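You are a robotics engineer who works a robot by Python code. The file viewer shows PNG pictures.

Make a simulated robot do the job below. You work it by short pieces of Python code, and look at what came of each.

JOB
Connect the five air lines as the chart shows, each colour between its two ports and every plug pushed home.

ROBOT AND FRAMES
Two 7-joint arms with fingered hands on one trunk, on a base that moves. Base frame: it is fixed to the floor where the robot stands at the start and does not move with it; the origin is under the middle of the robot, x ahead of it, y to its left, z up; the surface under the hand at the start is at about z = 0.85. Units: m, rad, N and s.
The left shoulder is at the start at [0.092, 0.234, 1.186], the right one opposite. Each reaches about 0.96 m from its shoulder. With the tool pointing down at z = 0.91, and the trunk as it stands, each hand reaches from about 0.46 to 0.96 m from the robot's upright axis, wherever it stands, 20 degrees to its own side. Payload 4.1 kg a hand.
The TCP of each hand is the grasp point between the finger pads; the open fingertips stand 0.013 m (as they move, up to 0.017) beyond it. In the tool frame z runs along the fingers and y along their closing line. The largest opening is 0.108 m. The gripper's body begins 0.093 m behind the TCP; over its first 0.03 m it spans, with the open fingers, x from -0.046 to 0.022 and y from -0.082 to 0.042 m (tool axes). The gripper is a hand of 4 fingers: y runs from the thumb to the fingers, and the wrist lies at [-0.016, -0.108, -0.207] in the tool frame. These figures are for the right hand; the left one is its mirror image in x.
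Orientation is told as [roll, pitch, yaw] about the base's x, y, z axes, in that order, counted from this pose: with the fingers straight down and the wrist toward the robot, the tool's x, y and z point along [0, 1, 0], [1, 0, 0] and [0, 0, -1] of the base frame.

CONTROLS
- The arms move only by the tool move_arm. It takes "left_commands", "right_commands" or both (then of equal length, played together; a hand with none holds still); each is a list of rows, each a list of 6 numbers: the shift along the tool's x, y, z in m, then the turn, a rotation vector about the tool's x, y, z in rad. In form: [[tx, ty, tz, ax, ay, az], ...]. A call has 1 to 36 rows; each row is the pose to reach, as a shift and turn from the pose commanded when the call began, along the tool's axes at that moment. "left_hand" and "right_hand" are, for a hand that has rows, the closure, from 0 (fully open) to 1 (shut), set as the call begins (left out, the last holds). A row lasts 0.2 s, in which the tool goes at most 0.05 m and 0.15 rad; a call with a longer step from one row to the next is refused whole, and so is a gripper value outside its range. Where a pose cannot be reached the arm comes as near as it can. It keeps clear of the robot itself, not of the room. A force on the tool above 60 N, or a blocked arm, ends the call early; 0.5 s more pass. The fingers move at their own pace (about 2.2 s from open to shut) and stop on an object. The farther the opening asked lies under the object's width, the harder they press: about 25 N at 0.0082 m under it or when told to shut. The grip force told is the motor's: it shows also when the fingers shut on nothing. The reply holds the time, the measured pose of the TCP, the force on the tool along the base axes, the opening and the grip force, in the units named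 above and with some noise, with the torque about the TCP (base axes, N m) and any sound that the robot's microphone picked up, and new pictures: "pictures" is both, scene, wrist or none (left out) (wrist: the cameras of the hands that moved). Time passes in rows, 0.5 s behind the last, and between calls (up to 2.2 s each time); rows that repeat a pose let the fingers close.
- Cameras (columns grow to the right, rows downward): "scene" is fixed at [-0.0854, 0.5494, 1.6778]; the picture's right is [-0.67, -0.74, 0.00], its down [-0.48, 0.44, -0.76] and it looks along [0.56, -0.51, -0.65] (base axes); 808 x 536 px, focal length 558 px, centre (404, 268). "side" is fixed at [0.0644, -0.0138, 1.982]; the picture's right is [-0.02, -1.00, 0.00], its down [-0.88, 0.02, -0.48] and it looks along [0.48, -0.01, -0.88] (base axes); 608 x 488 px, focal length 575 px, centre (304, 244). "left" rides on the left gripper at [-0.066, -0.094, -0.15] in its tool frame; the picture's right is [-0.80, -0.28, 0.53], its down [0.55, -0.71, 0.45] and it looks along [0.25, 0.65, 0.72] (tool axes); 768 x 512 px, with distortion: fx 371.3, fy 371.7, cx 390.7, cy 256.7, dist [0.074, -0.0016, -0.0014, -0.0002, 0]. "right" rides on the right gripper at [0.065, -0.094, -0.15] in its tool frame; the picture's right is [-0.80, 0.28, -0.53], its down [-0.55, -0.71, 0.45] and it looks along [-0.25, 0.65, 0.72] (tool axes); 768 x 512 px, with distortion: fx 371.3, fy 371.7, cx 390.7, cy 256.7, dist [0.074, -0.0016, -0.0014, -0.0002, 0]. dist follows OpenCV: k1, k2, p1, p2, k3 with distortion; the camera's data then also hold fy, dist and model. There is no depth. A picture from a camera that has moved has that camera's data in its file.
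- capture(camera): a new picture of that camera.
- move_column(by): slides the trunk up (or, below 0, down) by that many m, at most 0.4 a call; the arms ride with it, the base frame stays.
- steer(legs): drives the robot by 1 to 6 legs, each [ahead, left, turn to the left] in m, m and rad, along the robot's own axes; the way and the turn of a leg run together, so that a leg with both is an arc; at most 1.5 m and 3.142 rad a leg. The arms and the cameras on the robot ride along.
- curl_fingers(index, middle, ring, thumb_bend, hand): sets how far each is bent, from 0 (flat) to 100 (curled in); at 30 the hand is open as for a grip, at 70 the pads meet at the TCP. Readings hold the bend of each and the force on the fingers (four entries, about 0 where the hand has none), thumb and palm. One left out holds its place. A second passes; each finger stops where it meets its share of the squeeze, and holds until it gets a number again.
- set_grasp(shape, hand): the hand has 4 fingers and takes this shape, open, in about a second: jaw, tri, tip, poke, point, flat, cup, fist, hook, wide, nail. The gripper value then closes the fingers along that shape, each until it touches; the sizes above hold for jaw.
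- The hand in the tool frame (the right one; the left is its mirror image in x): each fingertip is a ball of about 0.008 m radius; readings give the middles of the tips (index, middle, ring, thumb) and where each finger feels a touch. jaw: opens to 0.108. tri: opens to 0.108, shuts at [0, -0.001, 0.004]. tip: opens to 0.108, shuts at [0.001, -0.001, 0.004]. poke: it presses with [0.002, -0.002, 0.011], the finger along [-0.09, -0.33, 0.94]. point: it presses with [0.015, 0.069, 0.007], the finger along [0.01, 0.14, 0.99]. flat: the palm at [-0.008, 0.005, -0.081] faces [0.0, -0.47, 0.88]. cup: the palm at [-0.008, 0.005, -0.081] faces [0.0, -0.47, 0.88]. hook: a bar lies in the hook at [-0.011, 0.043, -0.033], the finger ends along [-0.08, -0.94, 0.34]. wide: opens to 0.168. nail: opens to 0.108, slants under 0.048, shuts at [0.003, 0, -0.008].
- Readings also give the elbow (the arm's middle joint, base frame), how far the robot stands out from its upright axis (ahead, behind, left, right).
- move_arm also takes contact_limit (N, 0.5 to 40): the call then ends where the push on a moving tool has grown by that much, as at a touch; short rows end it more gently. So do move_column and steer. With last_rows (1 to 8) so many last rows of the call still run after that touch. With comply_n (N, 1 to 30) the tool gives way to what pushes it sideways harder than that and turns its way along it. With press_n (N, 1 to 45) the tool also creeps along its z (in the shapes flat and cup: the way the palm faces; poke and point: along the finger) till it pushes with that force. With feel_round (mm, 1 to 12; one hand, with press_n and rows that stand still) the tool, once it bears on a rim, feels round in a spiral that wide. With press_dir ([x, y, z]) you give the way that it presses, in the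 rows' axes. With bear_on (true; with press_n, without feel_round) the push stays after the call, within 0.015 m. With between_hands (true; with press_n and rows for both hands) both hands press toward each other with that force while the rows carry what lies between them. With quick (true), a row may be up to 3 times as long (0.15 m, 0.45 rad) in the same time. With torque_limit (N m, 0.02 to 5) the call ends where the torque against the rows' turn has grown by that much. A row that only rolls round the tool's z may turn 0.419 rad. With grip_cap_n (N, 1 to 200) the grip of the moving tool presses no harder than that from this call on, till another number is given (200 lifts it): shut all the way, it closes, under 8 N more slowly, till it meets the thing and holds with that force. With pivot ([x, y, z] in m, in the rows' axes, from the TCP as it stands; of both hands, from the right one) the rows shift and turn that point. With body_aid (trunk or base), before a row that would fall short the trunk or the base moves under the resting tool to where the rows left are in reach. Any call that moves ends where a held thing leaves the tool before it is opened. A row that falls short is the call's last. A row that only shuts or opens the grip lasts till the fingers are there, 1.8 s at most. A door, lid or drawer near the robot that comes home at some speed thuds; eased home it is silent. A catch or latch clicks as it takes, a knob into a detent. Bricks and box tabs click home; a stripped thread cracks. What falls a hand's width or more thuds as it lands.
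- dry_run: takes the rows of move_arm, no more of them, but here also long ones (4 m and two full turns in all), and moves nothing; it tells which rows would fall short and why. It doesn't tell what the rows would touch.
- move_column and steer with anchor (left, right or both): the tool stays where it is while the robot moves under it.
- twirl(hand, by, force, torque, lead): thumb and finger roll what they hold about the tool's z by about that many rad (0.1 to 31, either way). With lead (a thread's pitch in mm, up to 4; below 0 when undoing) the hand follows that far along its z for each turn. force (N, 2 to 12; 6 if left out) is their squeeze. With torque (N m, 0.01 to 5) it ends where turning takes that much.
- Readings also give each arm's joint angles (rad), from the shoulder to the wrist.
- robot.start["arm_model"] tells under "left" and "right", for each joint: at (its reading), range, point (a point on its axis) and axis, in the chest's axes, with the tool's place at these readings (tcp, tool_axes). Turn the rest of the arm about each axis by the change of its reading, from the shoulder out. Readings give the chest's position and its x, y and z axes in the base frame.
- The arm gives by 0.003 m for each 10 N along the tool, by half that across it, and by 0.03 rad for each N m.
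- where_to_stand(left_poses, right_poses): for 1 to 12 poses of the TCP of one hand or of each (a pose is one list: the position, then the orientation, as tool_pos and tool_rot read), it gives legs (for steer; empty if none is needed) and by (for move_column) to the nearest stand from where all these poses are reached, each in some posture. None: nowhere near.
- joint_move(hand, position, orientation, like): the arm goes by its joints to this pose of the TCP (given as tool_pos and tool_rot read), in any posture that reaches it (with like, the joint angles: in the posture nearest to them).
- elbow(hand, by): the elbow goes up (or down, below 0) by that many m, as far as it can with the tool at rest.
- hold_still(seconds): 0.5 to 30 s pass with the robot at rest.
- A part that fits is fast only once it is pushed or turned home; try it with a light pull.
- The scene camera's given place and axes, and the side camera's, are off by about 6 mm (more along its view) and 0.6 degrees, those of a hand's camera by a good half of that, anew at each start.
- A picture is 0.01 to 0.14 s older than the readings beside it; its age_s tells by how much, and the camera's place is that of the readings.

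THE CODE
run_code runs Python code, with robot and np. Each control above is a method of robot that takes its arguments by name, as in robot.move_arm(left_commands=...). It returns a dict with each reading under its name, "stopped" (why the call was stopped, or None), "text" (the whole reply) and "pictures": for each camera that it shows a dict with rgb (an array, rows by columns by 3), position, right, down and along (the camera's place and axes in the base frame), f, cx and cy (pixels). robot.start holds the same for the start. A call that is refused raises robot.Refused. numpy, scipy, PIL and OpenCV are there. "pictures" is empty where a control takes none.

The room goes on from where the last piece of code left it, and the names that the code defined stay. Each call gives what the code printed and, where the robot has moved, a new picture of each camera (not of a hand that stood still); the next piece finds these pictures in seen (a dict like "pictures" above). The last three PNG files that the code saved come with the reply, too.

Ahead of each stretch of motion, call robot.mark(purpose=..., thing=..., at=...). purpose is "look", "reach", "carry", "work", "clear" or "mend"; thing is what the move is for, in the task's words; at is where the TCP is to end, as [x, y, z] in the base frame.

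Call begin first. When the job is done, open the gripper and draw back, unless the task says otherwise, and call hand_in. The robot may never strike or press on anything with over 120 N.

Request:
begin()

```text
The code runs in /workdir/runs/start0.
t: 0.0
left_tool_pos: [0.6256, 0.1695, 1.197]
left_tool_rot: [-0.001, 0.0, 0.001]
left_wrist_force: [0.4, -0.2, 0.6]
left_wrist_torque: [-0.03, -0.01, -0.01]
left_width: 0.1077
left_grip_force: 0.0
left_shape: jaw
left_bend: [30.0, 30.0, 30.0, 30.0]
left_finger forces: [0.1, 0.1, 0.0, 0.0, 0.0, 0.0]
left_fingertips: [[-0.0088, 0.0598, 0.0037], [0.01, 0.0616, 0.0045], [0.0273, 0.0619, -0.0002], [0.0066, -0.0614, 0.002]]
left_joint angles: [1.426, 1.004, -0.745, 2.075, 1.244, -1.81, 1.241]
left_elbow: [0.3941, 0.4623, 1.2343]
right_tool_pos: [0.6152, -0.2769, 1.1626]
right_tool_rot: [0.001, 0.002, 0.0]
right_wrist_force: [0.3, -0.2, 0.2]
right_wrist_torque: [0.02, 0.03, -0.01]
right_width: 0.1077
right_grip_force: 0.1
right_shape: jaw
right_bend: [30.0, 30.0, 30.0, 30.0]
right_finger forces: [0.1, 0.1, 0.0, 0.0, 0.0, 0.0]
right_fingertips: [[0.009, 0.0607, 0.0032], [-0.0104, 0.0624, 0.0038], [-0.0277, 0.0619, 0.0004], [-0.0069, -0.0615, 0.0023]]
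right_joint angles: [1.223, 1.203, -0.513, 1.758, -1.89, 1.684, -2.447]
right_elbow: [0.3324, -0.5325, 1.2128]
trunk travel left (down, up): [-0.675, 0.265]
robot x, y, heading: [0.0031, -0.0008, 0.001]
stands out: [0.707, 0.289, 0.538, 0.613]
chest position: [0.0051, -0.0006, 1.1685]
chest axes: [[1.0, 0.0, -0.0043], [0.0, 1.0, 0.0005], [0.0043, -0.0005, 1.0]]
at 0 s; pictures: scene, right, left, side
```

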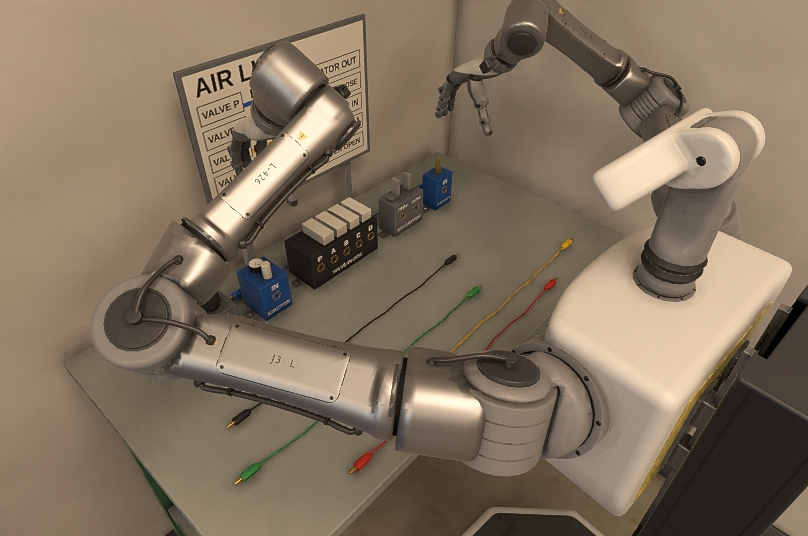

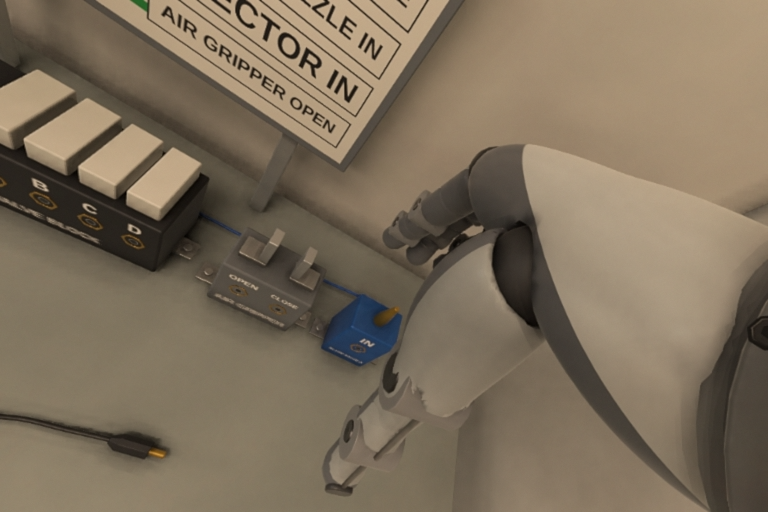

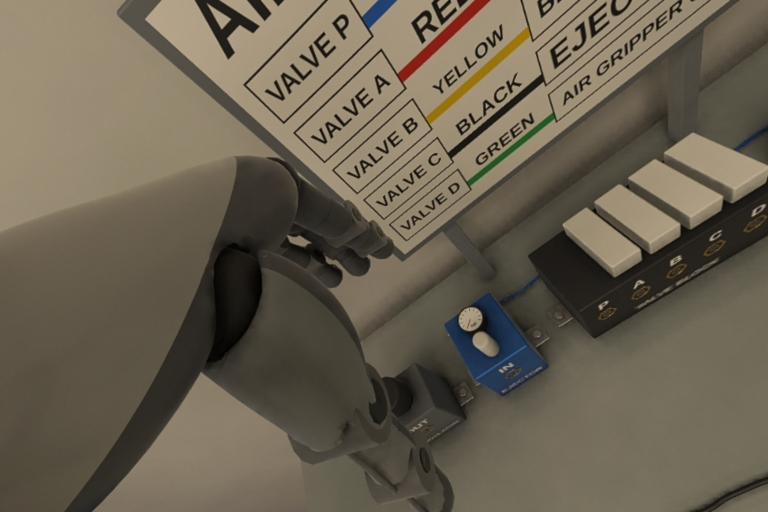

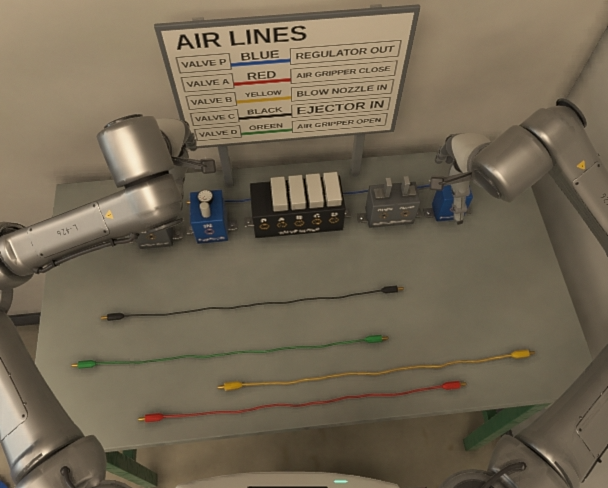

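```python
import numpy as np, cv2, os
from PIL import Image
print(os.getcwd())
S=robot.start
print(S.keys())
P=S['pictures']
for k,v in P.items():
    print(k,{a:(b if a!='rgb' else b.shape) for a,b in v.items()})
def crop(pic,x0,y0,x1,y1,s,name):
    im=Image.fromarray(pic['rgb'][y0:y1,x0:x1]).resize(((x1-x0)*s,(y1-y0)*s),Image.LANCZOS)
    im.save(name)
crop(P['side'],100,140,500,280,4,'a.png')
crop(P['side'],40,260,560,450,3,'b.png')
crop(P['scene'],180,130,500,350,4,'c.png')
print(S['arm_model'])
```

```text
/workdir/runs/start0
dict_keys(['stopped', 'text', 't', 'left_tool_pos', 'left_tool_rot', 'left_wrist_force', 'left_wrist_torque', 'left_width', 'left_grip_force', 'left_shape', 'left_bend', 'left_finger forces', 'left_fingertips', 'left_joint angles', 'left_elbow', 'right_tool_pos', 'right_tool_rot', 'right_wrist_force', 'right_wrist_torque', 'right_width', 'right_grip_force', 'right_shape', 'right_bend', 'right_finger forces', 'right_fingertips', 'right_joint angles', 'right_elbow', 'trunk travel left (down, up)', 'robot x, y, heading', 'stands out', 'chest position', 'chest axes', 'pictures', 'arm_model'])
scene {'position': array([-0.0854,  0.5494,  1.6778]), 'right': array([-0.6743, -0.7385,  0.    ]), 'down': array([-0.4828,  0.4408, -0.7567]), 'along': array([ 0.5588, -0.5103, -0.6537]), 'f': 557.8, 'cx': 404.0, 'cy': 268.0, 'age_s': 0.095, 'rgb': (536, 808, 3)}
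right {'position': array([ 0.5218, -0.2105,  1.3125]), 'right': array([ 0.2855, -0.7977,  0.5313]), 'down': array([-0.7057, -0.55  , -0.4466]), 'along': array([ 0.6485, -0.2474, -0.7199]), 'f': 371.3, 'cx': 390.7, 'cy': 256.7, 'fy': 371.7, 'dist': array([ 0.074 , -0.0016, -0.0014, -0.0002,  0.    ]), 'model': 'radial', 'age_s': 0.101, 'rgb': (512, 768, 3)}
left {'position': array([0.5319, 0.1022, 1.3464]), 'right': array([-0.2848, -0.7971, -0.5325]), 'down': array([-0.7058,  0.5502, -0.4461]), 'along': array([ 0.6486,  0.2489, -0.7193]), 'f': 371.3, 'cx': 390.7, 'cy': 256.7, 'fy': 371.7, 'dist': array([ 0.074 , -0.0016, -0.0014, -0.0002,  0.    ]), 'model': 'radial', 'age_s': 0.102, 'rgb': (512, 768, 3)}
side {'position': array([ 0.0644, -0.0138,  1.982 ]), 'right': array([-0.0201, -0.9998,  0.    ]), 'down': array([-0.877 ,  0.0176, -0.4802]), 'along': array([ 0.4801, -0.0096, -0.8772]), 'f': 575.3, 'cx': 304.0, 'cy': 244.0, 'age_s': 0.094, 'rgb': (488, 608, 3)}
{'left': {'at': [1.42611, 1.00339, -0.74595, 2.07607, 1.24407, -1.81008, 1.24058], 'range': [[-1.15192, 2.96706], [-0.40143, 2.56563], [-2.56563, 2.56563], [0.03491, 2.51327], [-2.86234, 2.86234], [-2.00713, 2.00713], [-3.00197, 3.00197]], 'point': [[0.065, 0.1662, 0.0005], [0.0864, 0.2343, 0.0183], [0.173, 0.3091, 0.0286], [0.3922, 0.4616, 0.0677], [0.4324, 0.372, 0.1177], [0.5051, 0.1869, 0.2405], [0.5386, 0.1868, 0.1968]], 'axis': [[0.0013, -0.9555, -0.295], [0.1402, -0.292, 0.9461], [-0.7543, -0.6505, -0.089], [0.376, -0.3168, -0.8708], [-0.1059, 0.9189, -0.3801], [-0.7511, -0.3244, -0.575], [-0.6079, 0.0003, 0.794]], 'slides': [False, False, False, False, False, False, False], 'tcp': [0.6149, 0.1706, 0.0344], 'tool_axes': [[0.0, 1.0, -0.0004], [1.0, 0.0, 0.0077], [0.0077, -0.0004, -1.0]]}, 'right': {'at': [1.22278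, 1.20218, -0.51313, 1.75824, -1.89037, 1.68424, -2.44643], 'range': [[-1.15192, 2.96706], [-0.40143, 2.56563], [-2.56563, 2.56563], [0.03491, 2.51327], [-2.86234, 2.86234], [-2.00713, 2.00713], [-3.00197, 3.00197]], 'point': [[0.065, -0.1651, 0.0007], [0.0853, -0.2344, 0.0145], [0.1523, -0.3277, 0.0182], [0.3291, -0.5298, 0.045], [0.4077, -0.4848, 0.1078], [0.4951, -0.2918, 0.2067], [0.5285, -0.2918, 0.163]], 'axis': [[-0.0013, -0.9552, 0.296], [-0.3372, -0.2782, -0.8994], [0.5826, -0.8121, 0.0328], [-0.4787, -0.3102, 0.8214], [0.5368, 0.6368, 0.5534], [-0.5091, 0.7676, -0.3894], [0.6076, 0.0001, -0.7942]], 'slides': [False, False, False, False, False, False, False], 'tcp': [0.6048, -0.2756, 0.0005], 'tool_axes': [[-0.0005, 1.0, -0.0002], [1.0, 0.0005, 0.0073], [0.0073, -0.0002, -1.0]]}}
at 0 s; pictures: a.png, b.png, c.png
```

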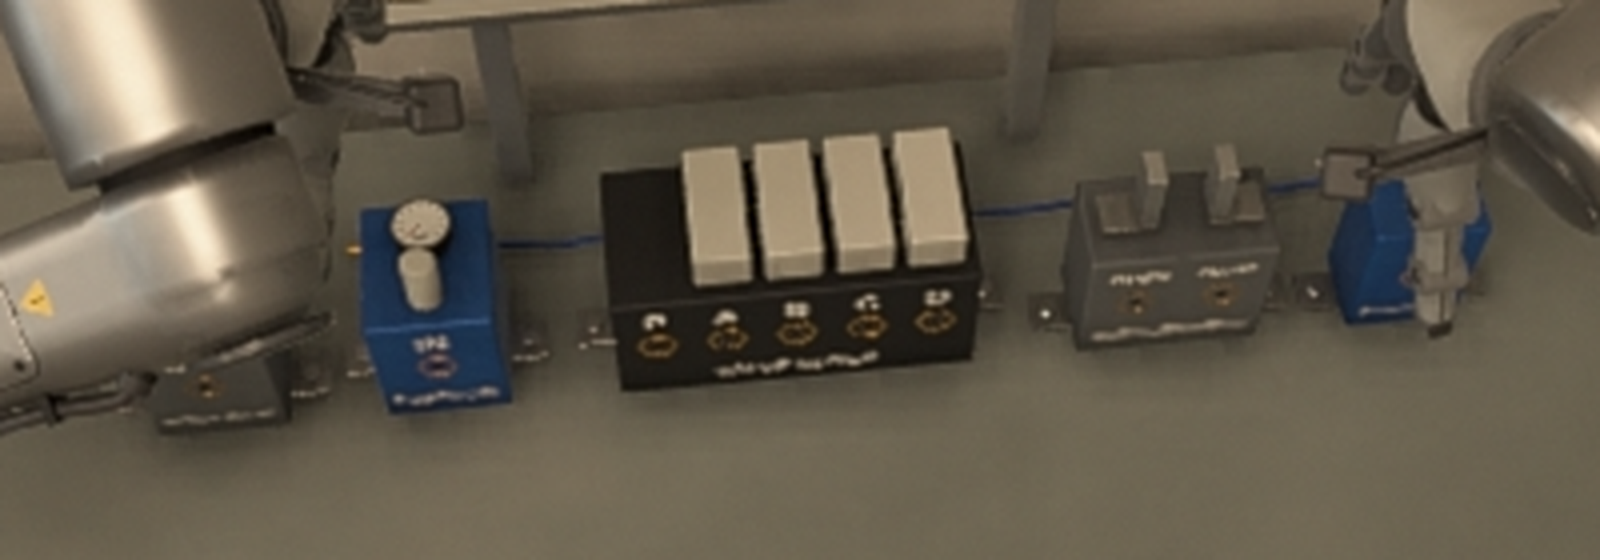

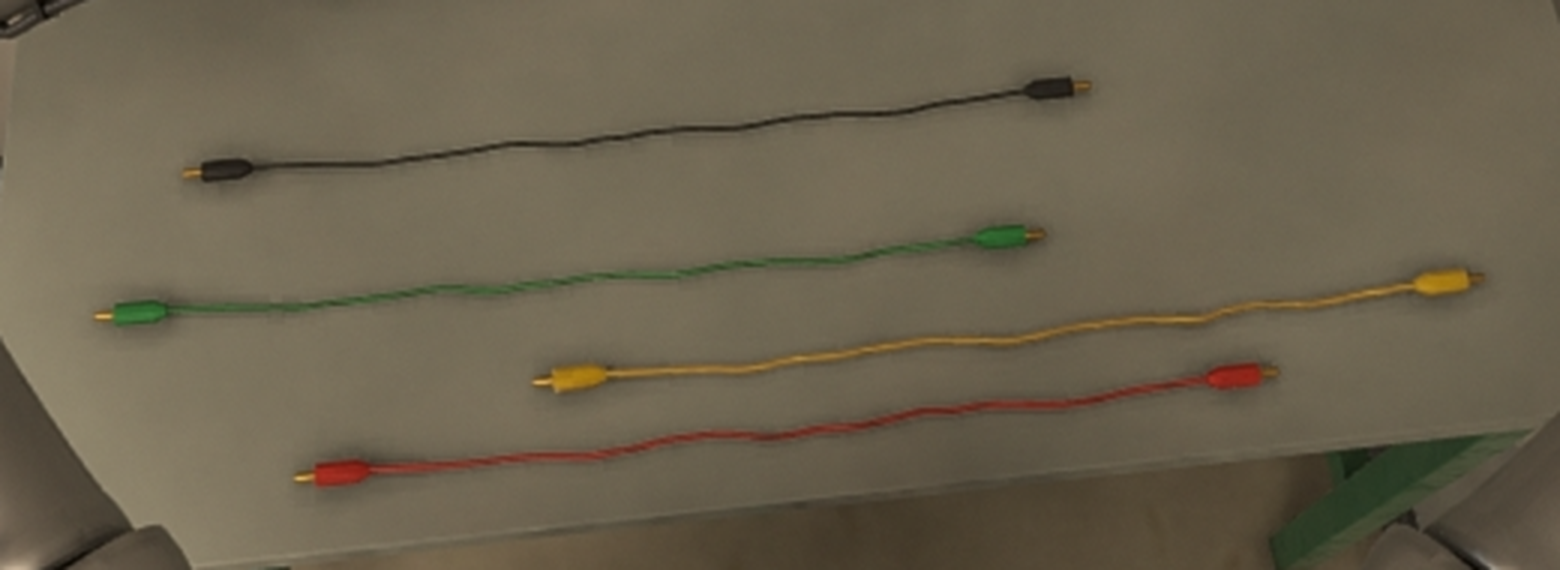

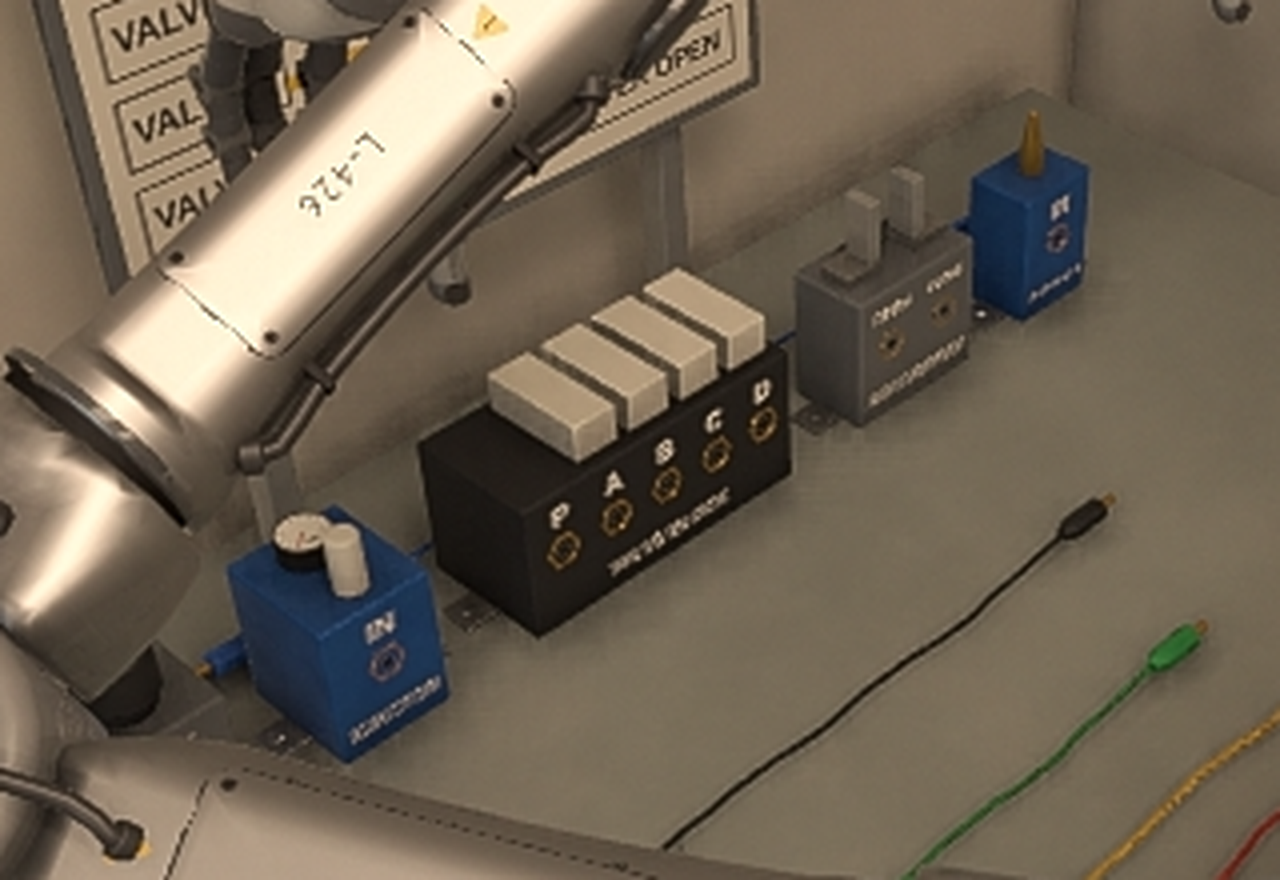

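```python
import pickle
from scipy.spatial.transform import Rotation as Rot
P0={k:dict(v) for k,v in P.items()}
def ray(pic,u,v):
    f=pic['f'];fy=pic.get('fy',f)
    if 'dist' in pic:
        K=np.array([[f,0,pic['cx']],[0,fy,pic['cy']],[0,0,1]])
        p=cv2.undistortPoints(np.array([[[u,v]]],float),K,np.array(pic['dist']))[0,0]
    else: p=np.array([(u-pic['cx'])/f,(v-pic['cy'])/fy])
    d=pic['right']*p[0]+pic['down']*p[1]+pic['along']
    return np.array(pic['position']),d/np.linalg.norm(d)
def proj(pic,X):
    X=np.atleast_2d(X)-pic['position']
    c=np.stack([X@pic['right'],X@pic['down'],X@pic['along']],1)
    x=c[:,0]/c[:,2];y=c[:,1]/c[:,2]
    if 'dist' in pic:
        k1,k2,p1,p2,k3=pic['dist'];r2=x*x+y*y
        g=1+k1*r2+k2*r2*r2+k3*r2**3
        x,y=x*g+2*p1*x*y+p2*(r2+2*x*x),y*g+p1*(r2+2*y*y)+2*p2*x*y
    return np.stack([x*pic['f']+pic['cx'],y*pic.get('fy',pic['f'])+pic['cy']],1).squeeze()
def onz(pic,u,v,z):
    o,d=ray(pic,u,v);return o+d*(z-o[2])/d[2]
def tri(obs):
    A=np.zeros((3,3));b=np.zeros(3);rs=[]
    for pic,u,v in obs:
        o,d=ray(pic,u,v);M=np.eye(3)-np.outer(d,d);A+=M;b+=M@o;rs.append((o,M))
    X=np.linalg.solve(A,b)
    return X,[round(float(np.linalg.norm(M@(X-o))),4) for o,M in rs]
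from PIL import ImageDraw
def gcrop(pic,x0,y0,x1,y1,s,name,step=10,marks=None,gain=1.0):
    x0=int(max(0,x0));y0=int(max(0,y0));x1=int(min(pic['rgb'].shape[1],x1));y1=int(min(pic['rgb'].shape[0],y1))
    a=np.clip(pic['rgb'][y0:y1,x0:x1].astype(float)*gain,0,255).astype(np.uint8)
    im=Image.fromarray(a).resize(((x1-x0)*s,(y1-y0)*s),Image.BICUBIC)
    d=ImageDraw.Draw(im)
    for x in range((x0//step+1)*step,x1,step):
        X=(x-x0+0.5)*s;d.line([X,0,X,6],fill=(255,255,0));d.text((X-8,7),str(x),fill=(255,255,0))
    for y in range((y0//step+1)*step,y1,step):
        Y=(y-y0+0.5)*s;d.line([0,Y,6,Y],fill=(255,255,0));d.text((8,Y-5),str(y),fill=(255,255,0))
    if marks is not None:
        for m in np.atleast_2d(marks):
            X=(m[0]-x0+0.5)*s;Y=(m[1]-y0+0.5)*s
            d.line([X-5,Y,X+5,Y],fill=(0,255,255));d.line([X,Y-5,X,Y+5],fill=(0,255,255))
    if name: im.save(name)
    return im
gcrop(P0['left'],380,180,768,460,4,'a.png',20,gain=1.5)
gcrop(P0['right'],0,130,420,400,4,'b.png',20,gain=1.3)
```

```text
at 0 s; pictures: a.png, b.png
```

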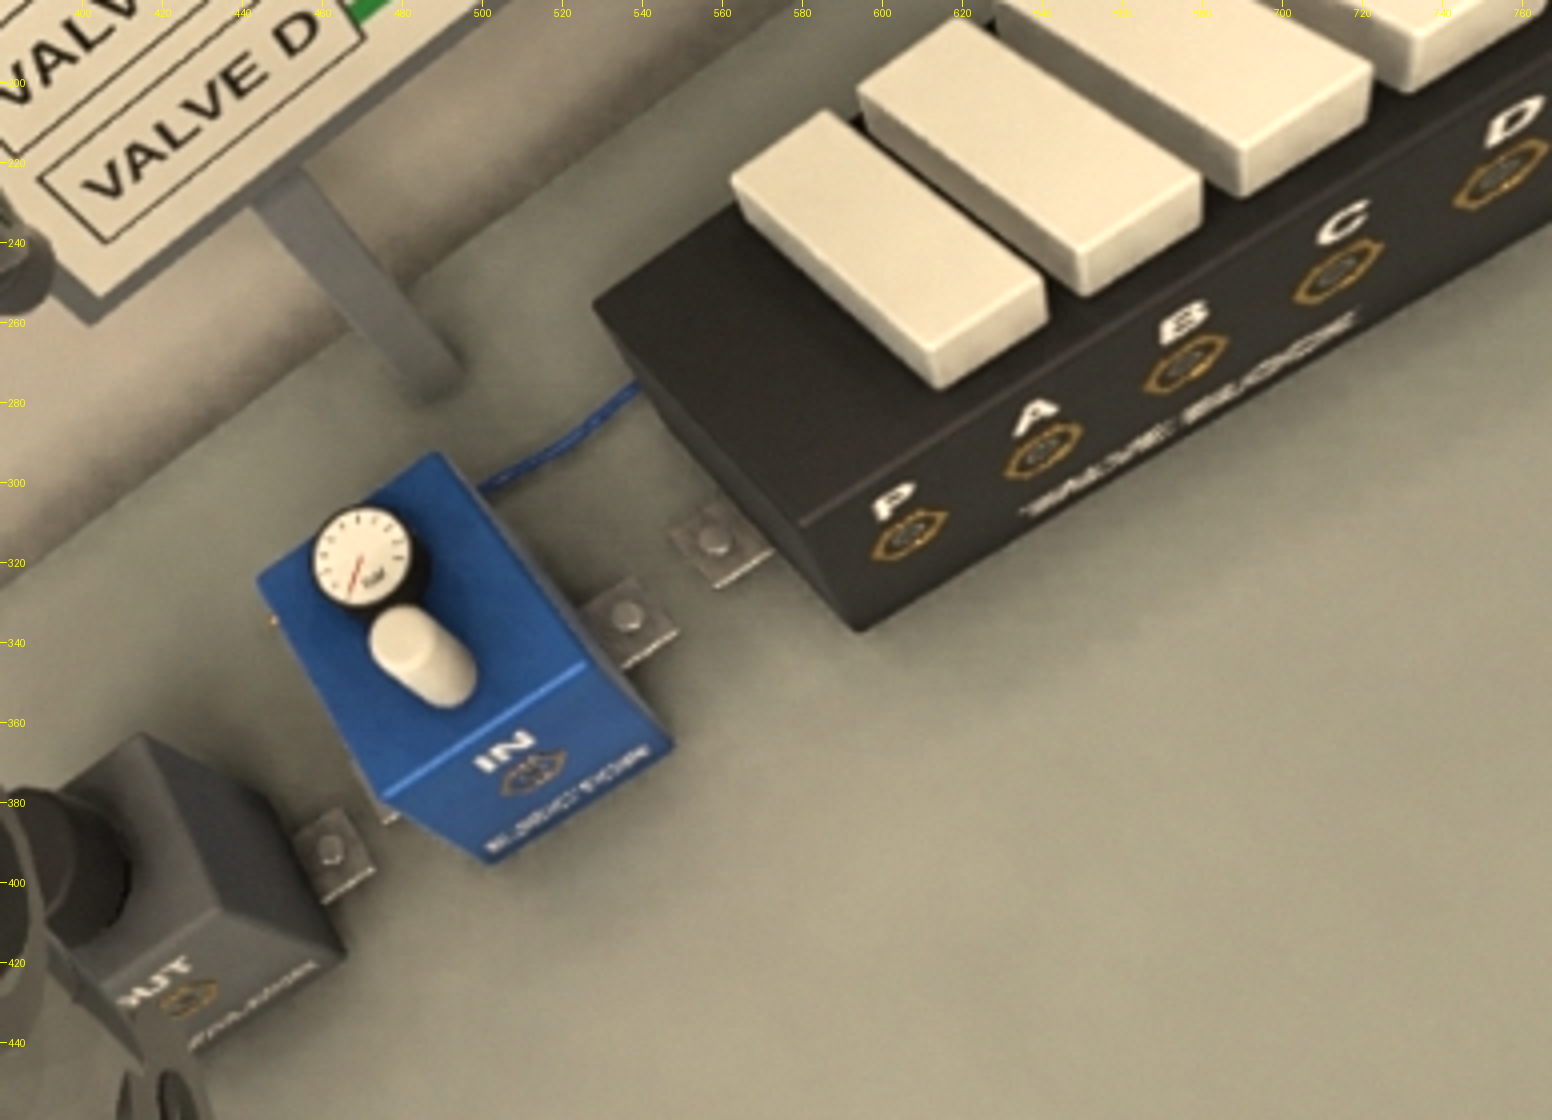

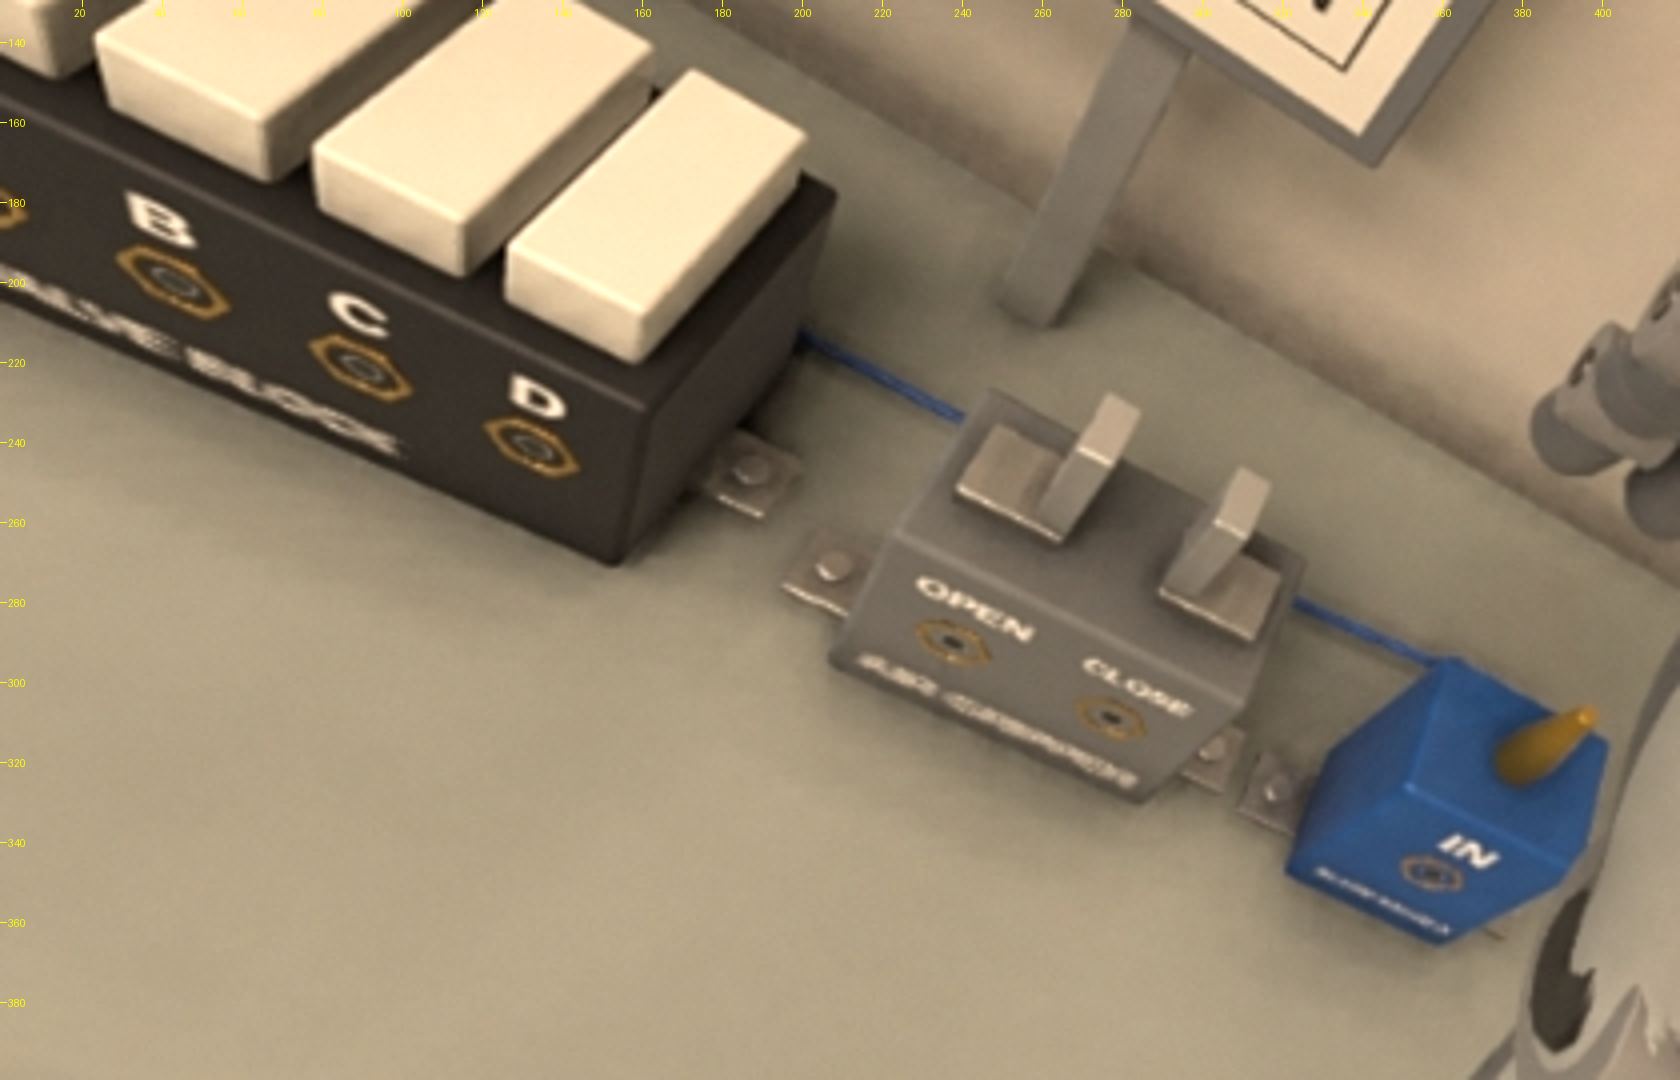

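```python
def cc(x0,y0,s): return lambda X,Y:(x0+X/s-0.5,y0+Y/s-0.5)
L=cc(380,180,4);R=cc(0,130,4);SI=cc(100,140,4);SC=cc(180,130,4);SB=cc(40,260,3)
obs0={
'P':{'left':L(909,534),'side':SI(657,345),'scene':SC(564,551)},
'A':{'left':L(1043,451),'side':SI(727,338),'scene':SC(617,517)},
'B':{'left':L(1186,363),'right':R(173,282),'side':SI(797,332),'scene':SC(667,485)},
'C':{'left':L(1338,271),'right':R(361,368),'side':SI(866,326),'scene':SC(716,454)},
'D':{'left':L(1500,174),'right':R(532,448),'side':SI(935,320),'scene':SC(763,424)},
'OPEN':{'right':R(953,642),'side':SI(1137,303),'scene':SC(891,343)},
'CLOSE':{'right':R(1111,718),'side':SI(1221,295),'scene':SC(944,310)},
'NOZ':{'right':R(1432,873),'scene':SC(1058,238)},
'EJ':{'left':L(533,771),'side':SI(437,365),'scene':SC(387,662)},
'REG':{'left':L(188,997),'side':SI(206,386)},
'vb_fl_bot':{'left':L(860,633),'side':SI(622,390),'scene':SC(540,637)},
'vb_fr_bot':{'right':R(615,568),'side':SI(971,358),'scene':SC(791,473)},
'vb_fl_top':{'left':L(802,523),'side':SI(610,307),'scene':SC(530,507)},
'vb_fr_top':{'right':R(645,408),'side':SI(982,275),'scene':SC(790,350)},
'vb_bl_top':{'left':L(593,302),'side':SI(600,173),'scene':SC(418,443)},
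'vb_br_top':{'right':R(836,192),'side':SI(960,144)},
'ej_fl_bot':{'left':L(489,865),'side':SI(390,413),'scene':SC(349,763)},
'ej_fr_bot':{'left':L(676,745),'side':SI(512,402),'scene':SC(450,697)},
'ej_bl_top':{'left':L(256,579),'side':SI(361,210),'scene':SC(228,570)},
'ej_br_top':{'left':L(436,450),'side':SI(487,199),'scene':SC(330,506)},
'ej_fl_top':{'left':L(384,797),'side':SI(366,329),'scene':SC(325,637)},
'gauge':{'left':L(362,557),'side':SI(420,221),'scene':SC(303,534)},
'gr_fl_bot':{'right':R(829,660),'side':SI(1078,350),'scene':SC(862,426)},
'gr_bl_top':{'right':R(993,388),'side':SI(1077,183),'scene':SC(797,270)},
'gr_fl_top':{'right':R(897,532),'side':SI(1090,263),'scene':SC(861,305)},
'nz_fl_bot':{'right':R(1286,871),'side':SI(1346,323),'scene':SC(1024,320)},
'nz_bl_top':{'right':R(1450,656),'scene':SC(972,177)},
'nz_br_top':{'right':R(1609,742),'scene':SC(1035,140)},
'nz_tip':{'right':R(1586,714),'scene':SC(1034,113)},
'blueL_tip':{'left':L(273,622),'side':SI(348,250),'scene':SC(196,672)},
'blackR_tip':{'right':(167,454),'side':SB(1091,85),'scene':SC(1115,497)},
'greenR_tip':{'side':SB(1046,234),'scene':SC(1208,624)},
'legL':{'left':L(440,392),'side':SI(517,182)},
'legR':{'right':R(1035,315),'side':SI(1020,135)},
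}
for k,o in obs0.items():
    X,r=tri([(P0[c],*uv) for c,uv in o.items()])
    print(k,X.round(4),r)
for n,a,b in [('black',(183,174),(1091,85)),('green',(94,317),(1046,234)),('yellow',(532,383),(1486,277)),('red',(294,479),(1279,371))]:
    print(n,onz(P0['side'],*SB(*a),0.858).round(4),onz(P0['side'],*SB(*b),0.858).round(4))
for uv in [(57,184),(540,403),(104,449),(36,340),(585,380),(440,152)]:
    print(uv,onz(P0['side'],*uv,0.85).round(3))
```

```text
P [0.7002 0.0609 0.8964] [0.0136, 0.0049, 0.0105]
A [0.7025 0.023  0.8986] [0.0137, 0.005, 0.0111]
B [ 0.7042 -0.0144  0.9007] [0.0137, 0.0008, 0.005, 0.0123]
C [ 0.707  -0.052   0.9015] [0.0138, 0.0006, 0.0049, 0.0128]
D [ 0.7099 -0.0895  0.9021] [0.0137, 0.0009, 0.0048, 0.0134]
OPEN [ 0.7323 -0.1996  0.8873] [0.0054, 0.0054, 0.0061]
CLOSE [ 0.7376 -0.2486  0.8857] [0.0055, 0.0041, 0.0061]
NOZ [ 0.7468 -0.3587  0.8862] [0.0061, 0.0061]
EJ [0.6913 0.1803 0.8943] [0.0123, 0.0049, 0.0084]
REG [0.665  0.2919 0.9244] [0.0059, 0.0059]
vb_fl_bot [0.6988 0.0837 0.8487] [0.0138, 0.0054, 0.0105]
vb_fr_bot [ 0.7243 -0.1103  0.8401] [0.0059, 0.0049, 0.0053]
vb_fl_top [0.6984 0.0822 0.9396] [0.0116, 0.0052, 0.0077]
vb_fr_top [ 0.7232 -0.1105  0.9317] [0.0045, 0.0051, 0.0038]
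vb_bl_top [0.7938 0.0899 0.9278] [0.0124, 0.0047, 0.008]
vb_br_top [ 0.7983 -0.1062  0.946 ] [0.0024, 0.0024]
ej_fl_bot [0.688  0.2139 0.8469] [0.0118, 0.005, 0.0081]
ej_fr_bot [0.6951 0.1459 0.8449] [0.013, 0.0048, 0.0097]
ej_bl_top [0.7723 0.2215 0.9263] [0.01, 0.0047, 0.0056]
ej_br_top [0.7806 0.1531 0.9246] [0.0122, 0.0036, 0.0088]
ej_fl_top [0.6906 0.2126 0.9326] [0.0106, 0.0059, 0.0059]
gauge [0.7525 0.1853 0.9426] [0.0115, 0.0055, 0.0064]
gr_fl_bot [ 0.7296 -0.1719  0.8404] [0.005, 0.0047, 0.0053]
gr_bl_top [ 0.785  -0.168   0.9285] [0.0042, 0.0035, 0.0038]
gr_fl_top [ 0.731  -0.1717  0.9291] [0.005, 0.0033, 0.0039]
nz_fl_bot [ 0.7469 -0.3305  0.8353] [0.0062, 0.0039, 0.0059]
nz_bl_top [ 0.7962 -0.3253  0.9227] [0.0046, 0.0046]
nz_br_top [ 0.8021 -0.3889  0.9225] [0.0047, 0.0047]
nz_tip [ 0.7763 -0.3595  0.9646] [0.0046, 0.0046]
blueL_tip [0.7945 0.2433 0.8525] [0.0109, 0.0047, 0.0064]
blackR_tip [ 0.5733 -0.2345  0.8454] [0.0056, 0.0039, 0.007]
greenR_tip [ 0.4699 -0.1961  0.8355] [0.004, 0.004]
legL [0.736  0.1273 1.0095] [0.0013, 0.0013]
legR [ 0.8798 -0.1523  0.84  ] [0.0023, 0.0023]
black [0.5137 0.4009 0.858 ] [ 0.5685 -0.2359  0.858 ]
green [0.4131 0.445  0.858 ] [ 0.4581 -0.1938  0.858 ]
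yellow [0.3631 0.1511 0.858 ] [ 0.4219 -0.4873  0.858 ]
red [0.3048 0.2993 0.858 ] [ 0.3612 -0.3381  0.858 ]
(57, 184) [0.858 0.558 0.85 ]
(540, 403) [ 0.322 -0.479  0.85 ]
(104, 449) [0.253 0.358 0.85 ]
(36, 340) [0.47  0.529 0.85 ]
(585, 380) [ 0.365 -0.578  0.85 ]
(440, 152) [ 0.935 -0.366  0.85 ]
at 0 s; pictures: none, as the robot has not moved
```

```python
def cap(cam,n=4):
    ps=[]
    for i in range(n):
        r=robot.capture(camera=cam)
        p=r['pictures'][cam] if 'pictures' in r else r
        ps.append(p)
    q=dict(ps[0]);q['rgb']=np.clip(np.mean([p['rgb'].astype(float) for p in ps],0)+0.5,0,255).astype(np.uint8)
    for k in ['position','right','down','along']: q[k]=np.mean([p[k] for p in ps],0)
    q['spread']=np.std([p['position'] for p in ps],0)
    q['cam']=cam
    return q,r
A0={}
for c in ['scene','side','left','right']:
    A0[c],r=cap(c,6);print(c,A0[c]['position'],A0[c]['spread'],list(r.keys())[:8])
ims=[gcrop(A0['right'],90,415,190,480,8,None,10,gain=1.6),gcrop(A0['scene'],215,395,315,495,8,None,10,gain=1.3)]
W=Image.new('RGB',(1600,800));W.paste(ims[0],(0,0));W.paste(ims[1],(800,0));W.save('a.png')
ims=[gcrop(A0['scene'],420,0,560,150,6,None,20,gain=1.3),gcrop(A0['scene'],210,90,330,220,6,None,20,gain=1.3)]
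W=Image.new('RGB',(1600,900));W.paste(ims[0],(0,0));W.paste(ims[1],(850,0));W.save('b.png')
gcrop(A0['side'],400,120,520,240,8,'c.png',10,gain=1.3)
```

```text
scene [-0.0854  0.5494  1.6778] [1.38777878e-17 0.00000000e+00 2.22044605e-16] ['stopped', 'text', 'taken', 'pictures']
side [ 0.0644 -0.0138  1.982 ] [0.00000000e+00 1.73472348e-18 0.00000000e+00] ['stopped', 'text', 'taken', 'pictures']
left [0.5319 0.1022 1.3464] [1.11022302e-16 0.00000000e+00 0.00000000e+00] ['stopped', 'text', 'taken', 'pictures']
right [ 0.5218 -0.2105  1.3125] [1.11022302e-16 0.00000000e+00 0.00000000e+00] ['stopped', 'text', 'taken', 'pictures']
at 0 s; pictures: a.png, b.png, c.png
```

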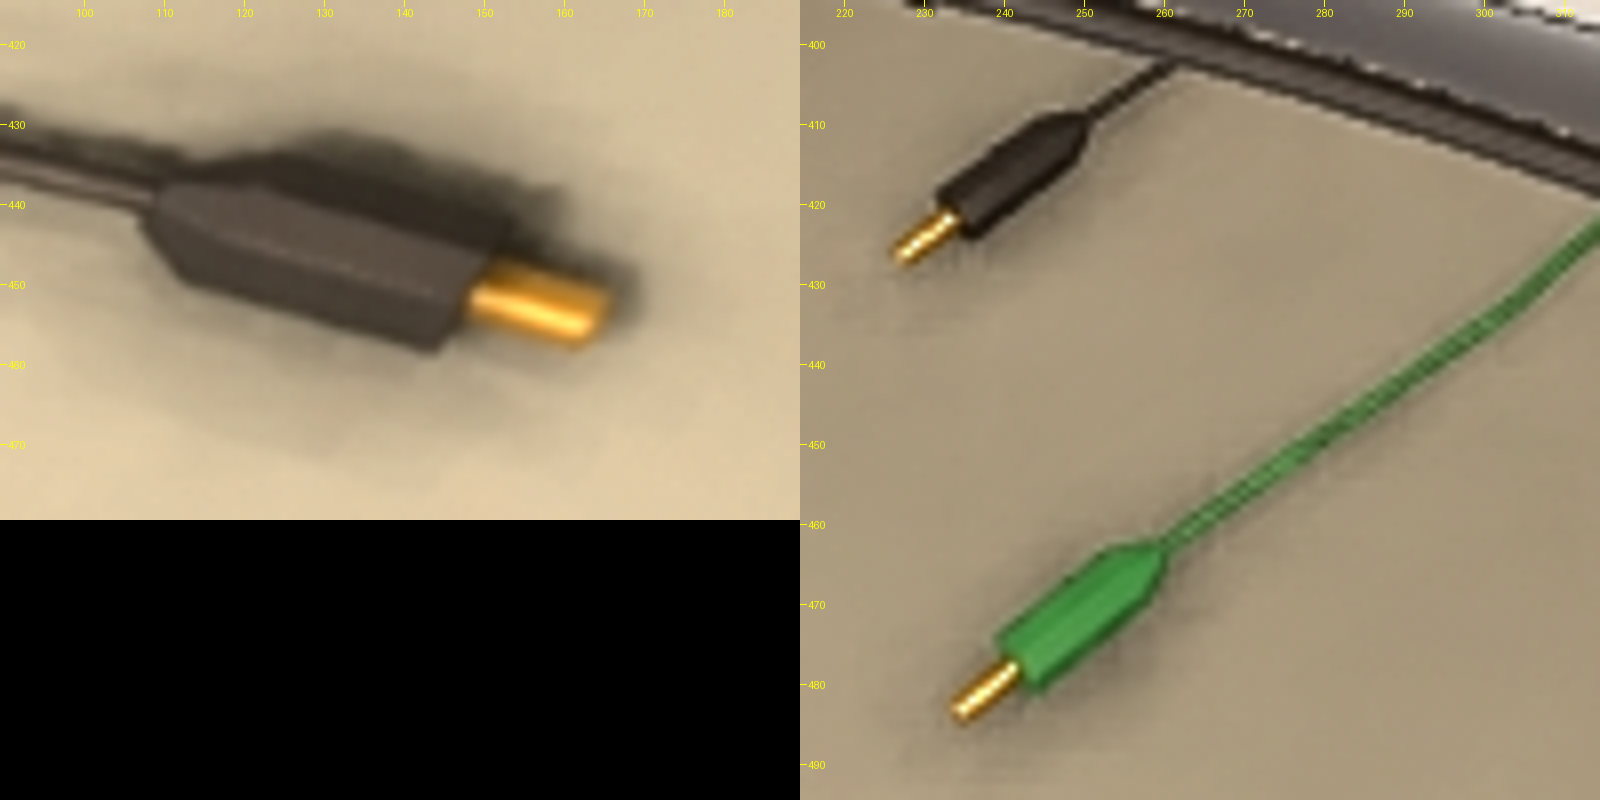

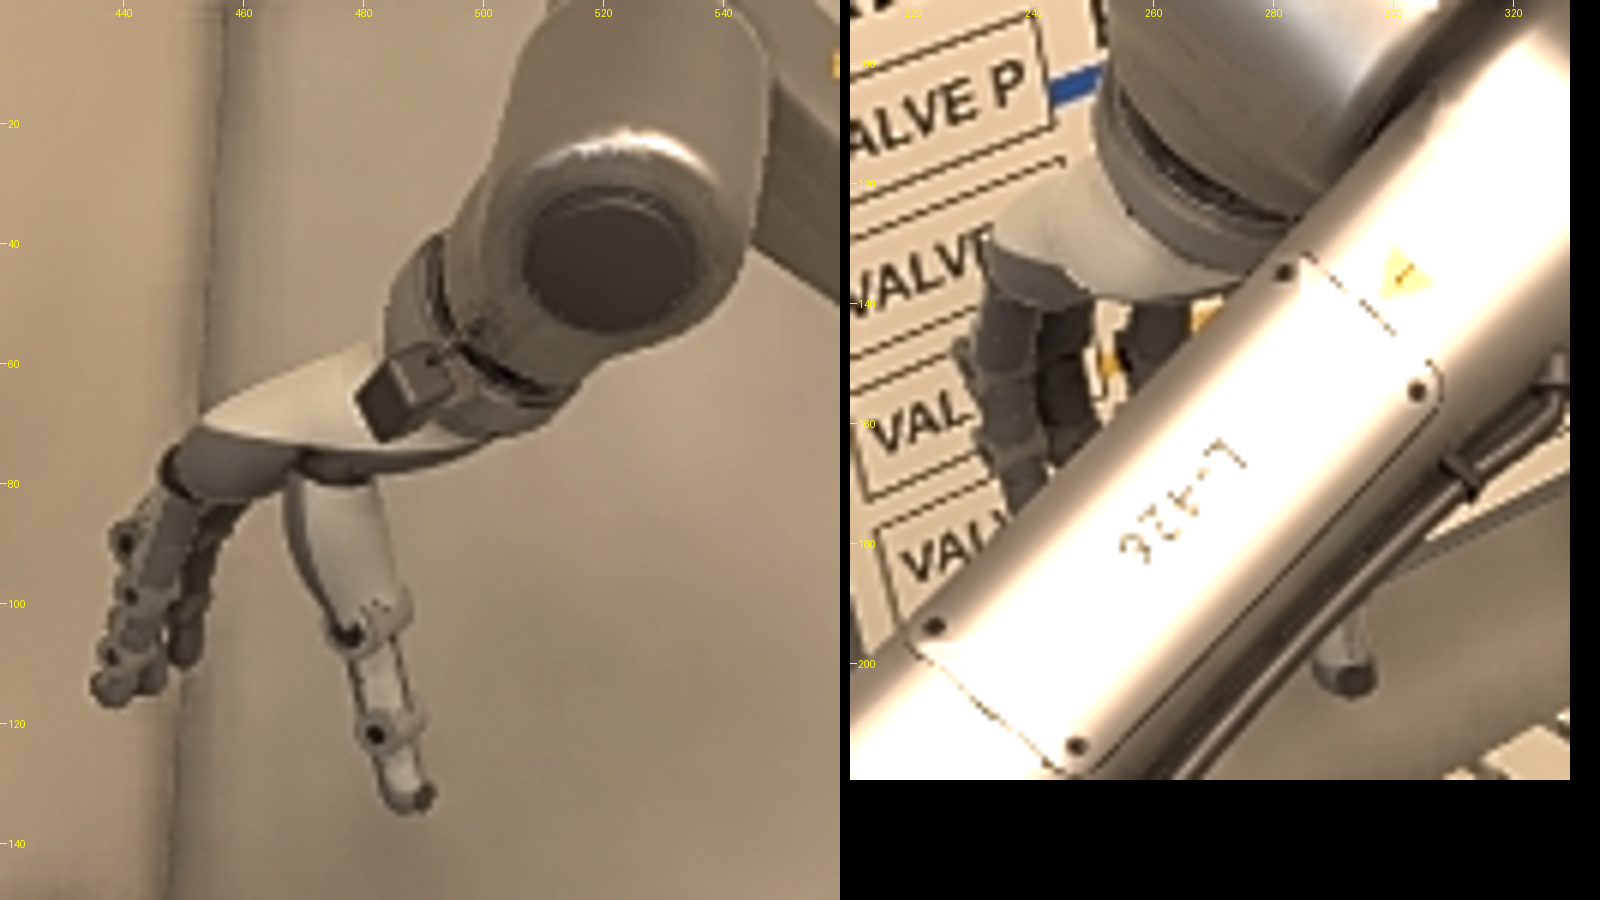

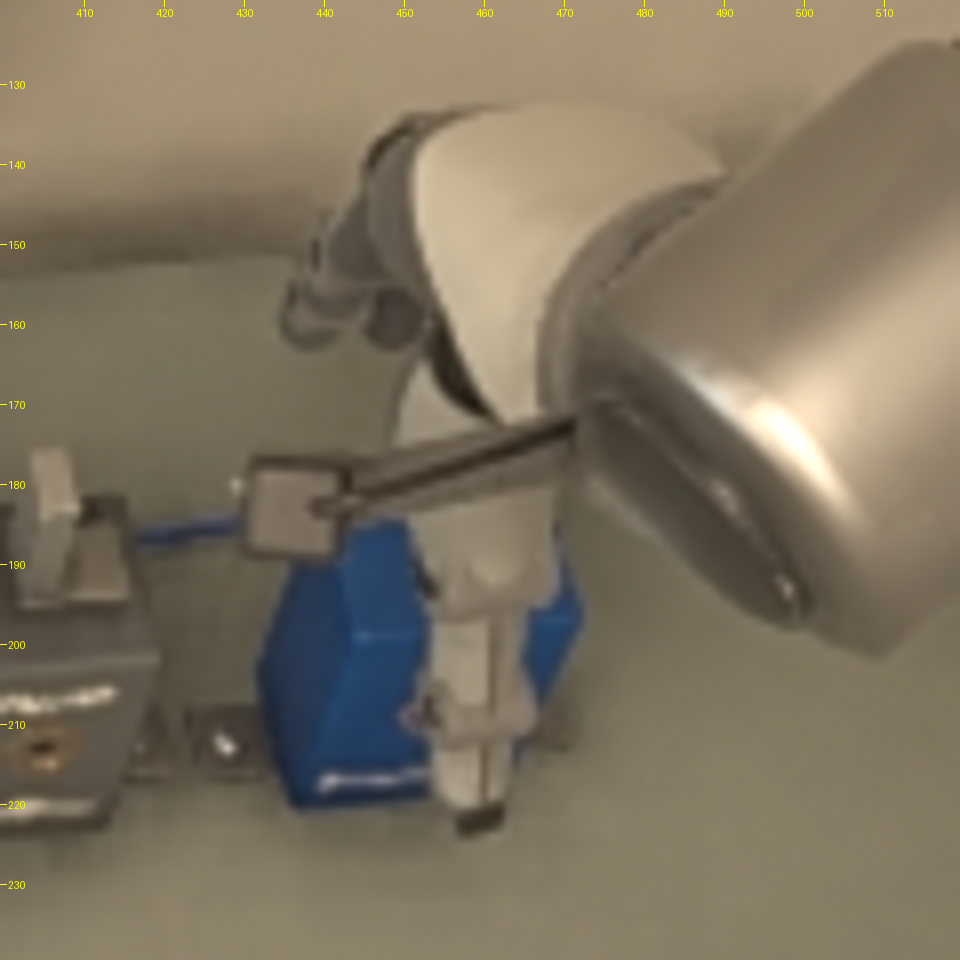

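```python
from scipy.optimize import least_squares
CAMS=['scene','side','left','right']
CORR={c:np.zeros(6) for c in CAMS}
def fix(pic,cam=None,c=None):
    cam=cam or pic['cam']
    c=CORR[cam] if c is None else c
    Rm=np.stack([pic['right'],pic['down'],pic['along']],1)
    U,_,Vt=np.linalg.svd(Rm);Rm=U@Vt
    q=dict(pic);q['position']=pic['position']+Rm@c[:3]
    Rn=Rm@Rot.from_rotvec(c[3:]).as_matrix()
    q['right'],q['down'],q['along']=Rn.T
    return q
PICS={}
for c in CAMS: PICS[c+'0']=A0[c]
OBS=[]  # (pic, point, u, v, sigma)
for k,o in obs0.items():
    if k in('legL','legR'): continue
    for c,uv in o.items():
        s=0.5 if (k in ['P','A','B','C','D','OPEN','CLOSE','NOZ','EJ','REG','gauge']) else 0.9
        if k=='blackR_tip' and c=='right': uv=(164,454.5)
        OBS.append((c+'0',k,uv[0],uv[1],s))
R0=np.array([[0,1,0],[1,0,0],[0,0,-1.]])
def Rtool(rpy): return Rot.from_euler('xyz',rpy).as_matrix()@R0
def rpy_of(Rm): return Rot.from_matrix(Rm@R0.T).as_euler('xyz')
def tipw(r,h,i): return np.array(r[h+'_tool_pos'])+Rtool(r[h+'_tool_rot'])@np.array(r[h+'_fingertips'][i])
ims=[]
for c in ['scene','side','left','right']:
    print(c,[proj(A0[c],tipw(S,h,i)).round(1) for h in ['left','right'] for i in range(4)])
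ims=[gcrop(A0['right'],370,190,470,290,8,None,10,marks=[proj(A0['right'],tipw(S,'right',i)) for i in range(4)],gain=1.5),gcrop(A0['left'],310,200,410,300,8,None,10,marks=[proj(A0['left'],tipw(S,'left',i)) for i in range(4)],gain=1.8)]
def sheet(ims,name,cols=2):
    w=max(i.width for i in ims);h=max(i.height for i in ims);rows=(len(ims)+cols-1)//cols
    W=Image.new('RGB',(w*min(cols,len(ims)),h*rows))
    for n,i in enumerate(ims): W.paste(i,((n%cols)*w,(n//cols)*h))
    W.save(name)
sheet(ims,'a.png')
```

```text
scene [array([266.7, 163.7]), array([256.6, 167.6]), array([246.9, 168.7]), array([299.8, 195.6]), array([446.6, 109.6]), array([452.4, 106.9]), array([458.2, 103.2]), array([495.8, 126.5])]
side [array([195.1, 149.2]), array([184.4, 148.9]), array([173.7, 147.2]), array([180.2, 208.6]), array([440.7, 161.6]), array([451.4, 160.9]), array([461.6, 159.8]), array([460.2, 220.4])]
left [array([376. , 243.7]), array([352.1, 259.3]), array([326. , 270.9]), array([422.9, 475.6]), array([1897.1, -694.4]), array([2061.6, -807.6]), array([2301.1, -975.5]), array([-3311.5,  1559.6])]
right [array([-1701.5, -1535.1]), array([-1920.8, -1712.8]), array([-2224.2, -1990.3]), array([4420474.4, 2344386.9]), array([404.6, 242.2]), array([429.4, 258.3]), array([453.9, 271.7]), array([356.8, 476.4])]
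at 0 s; pictures: a.png
```

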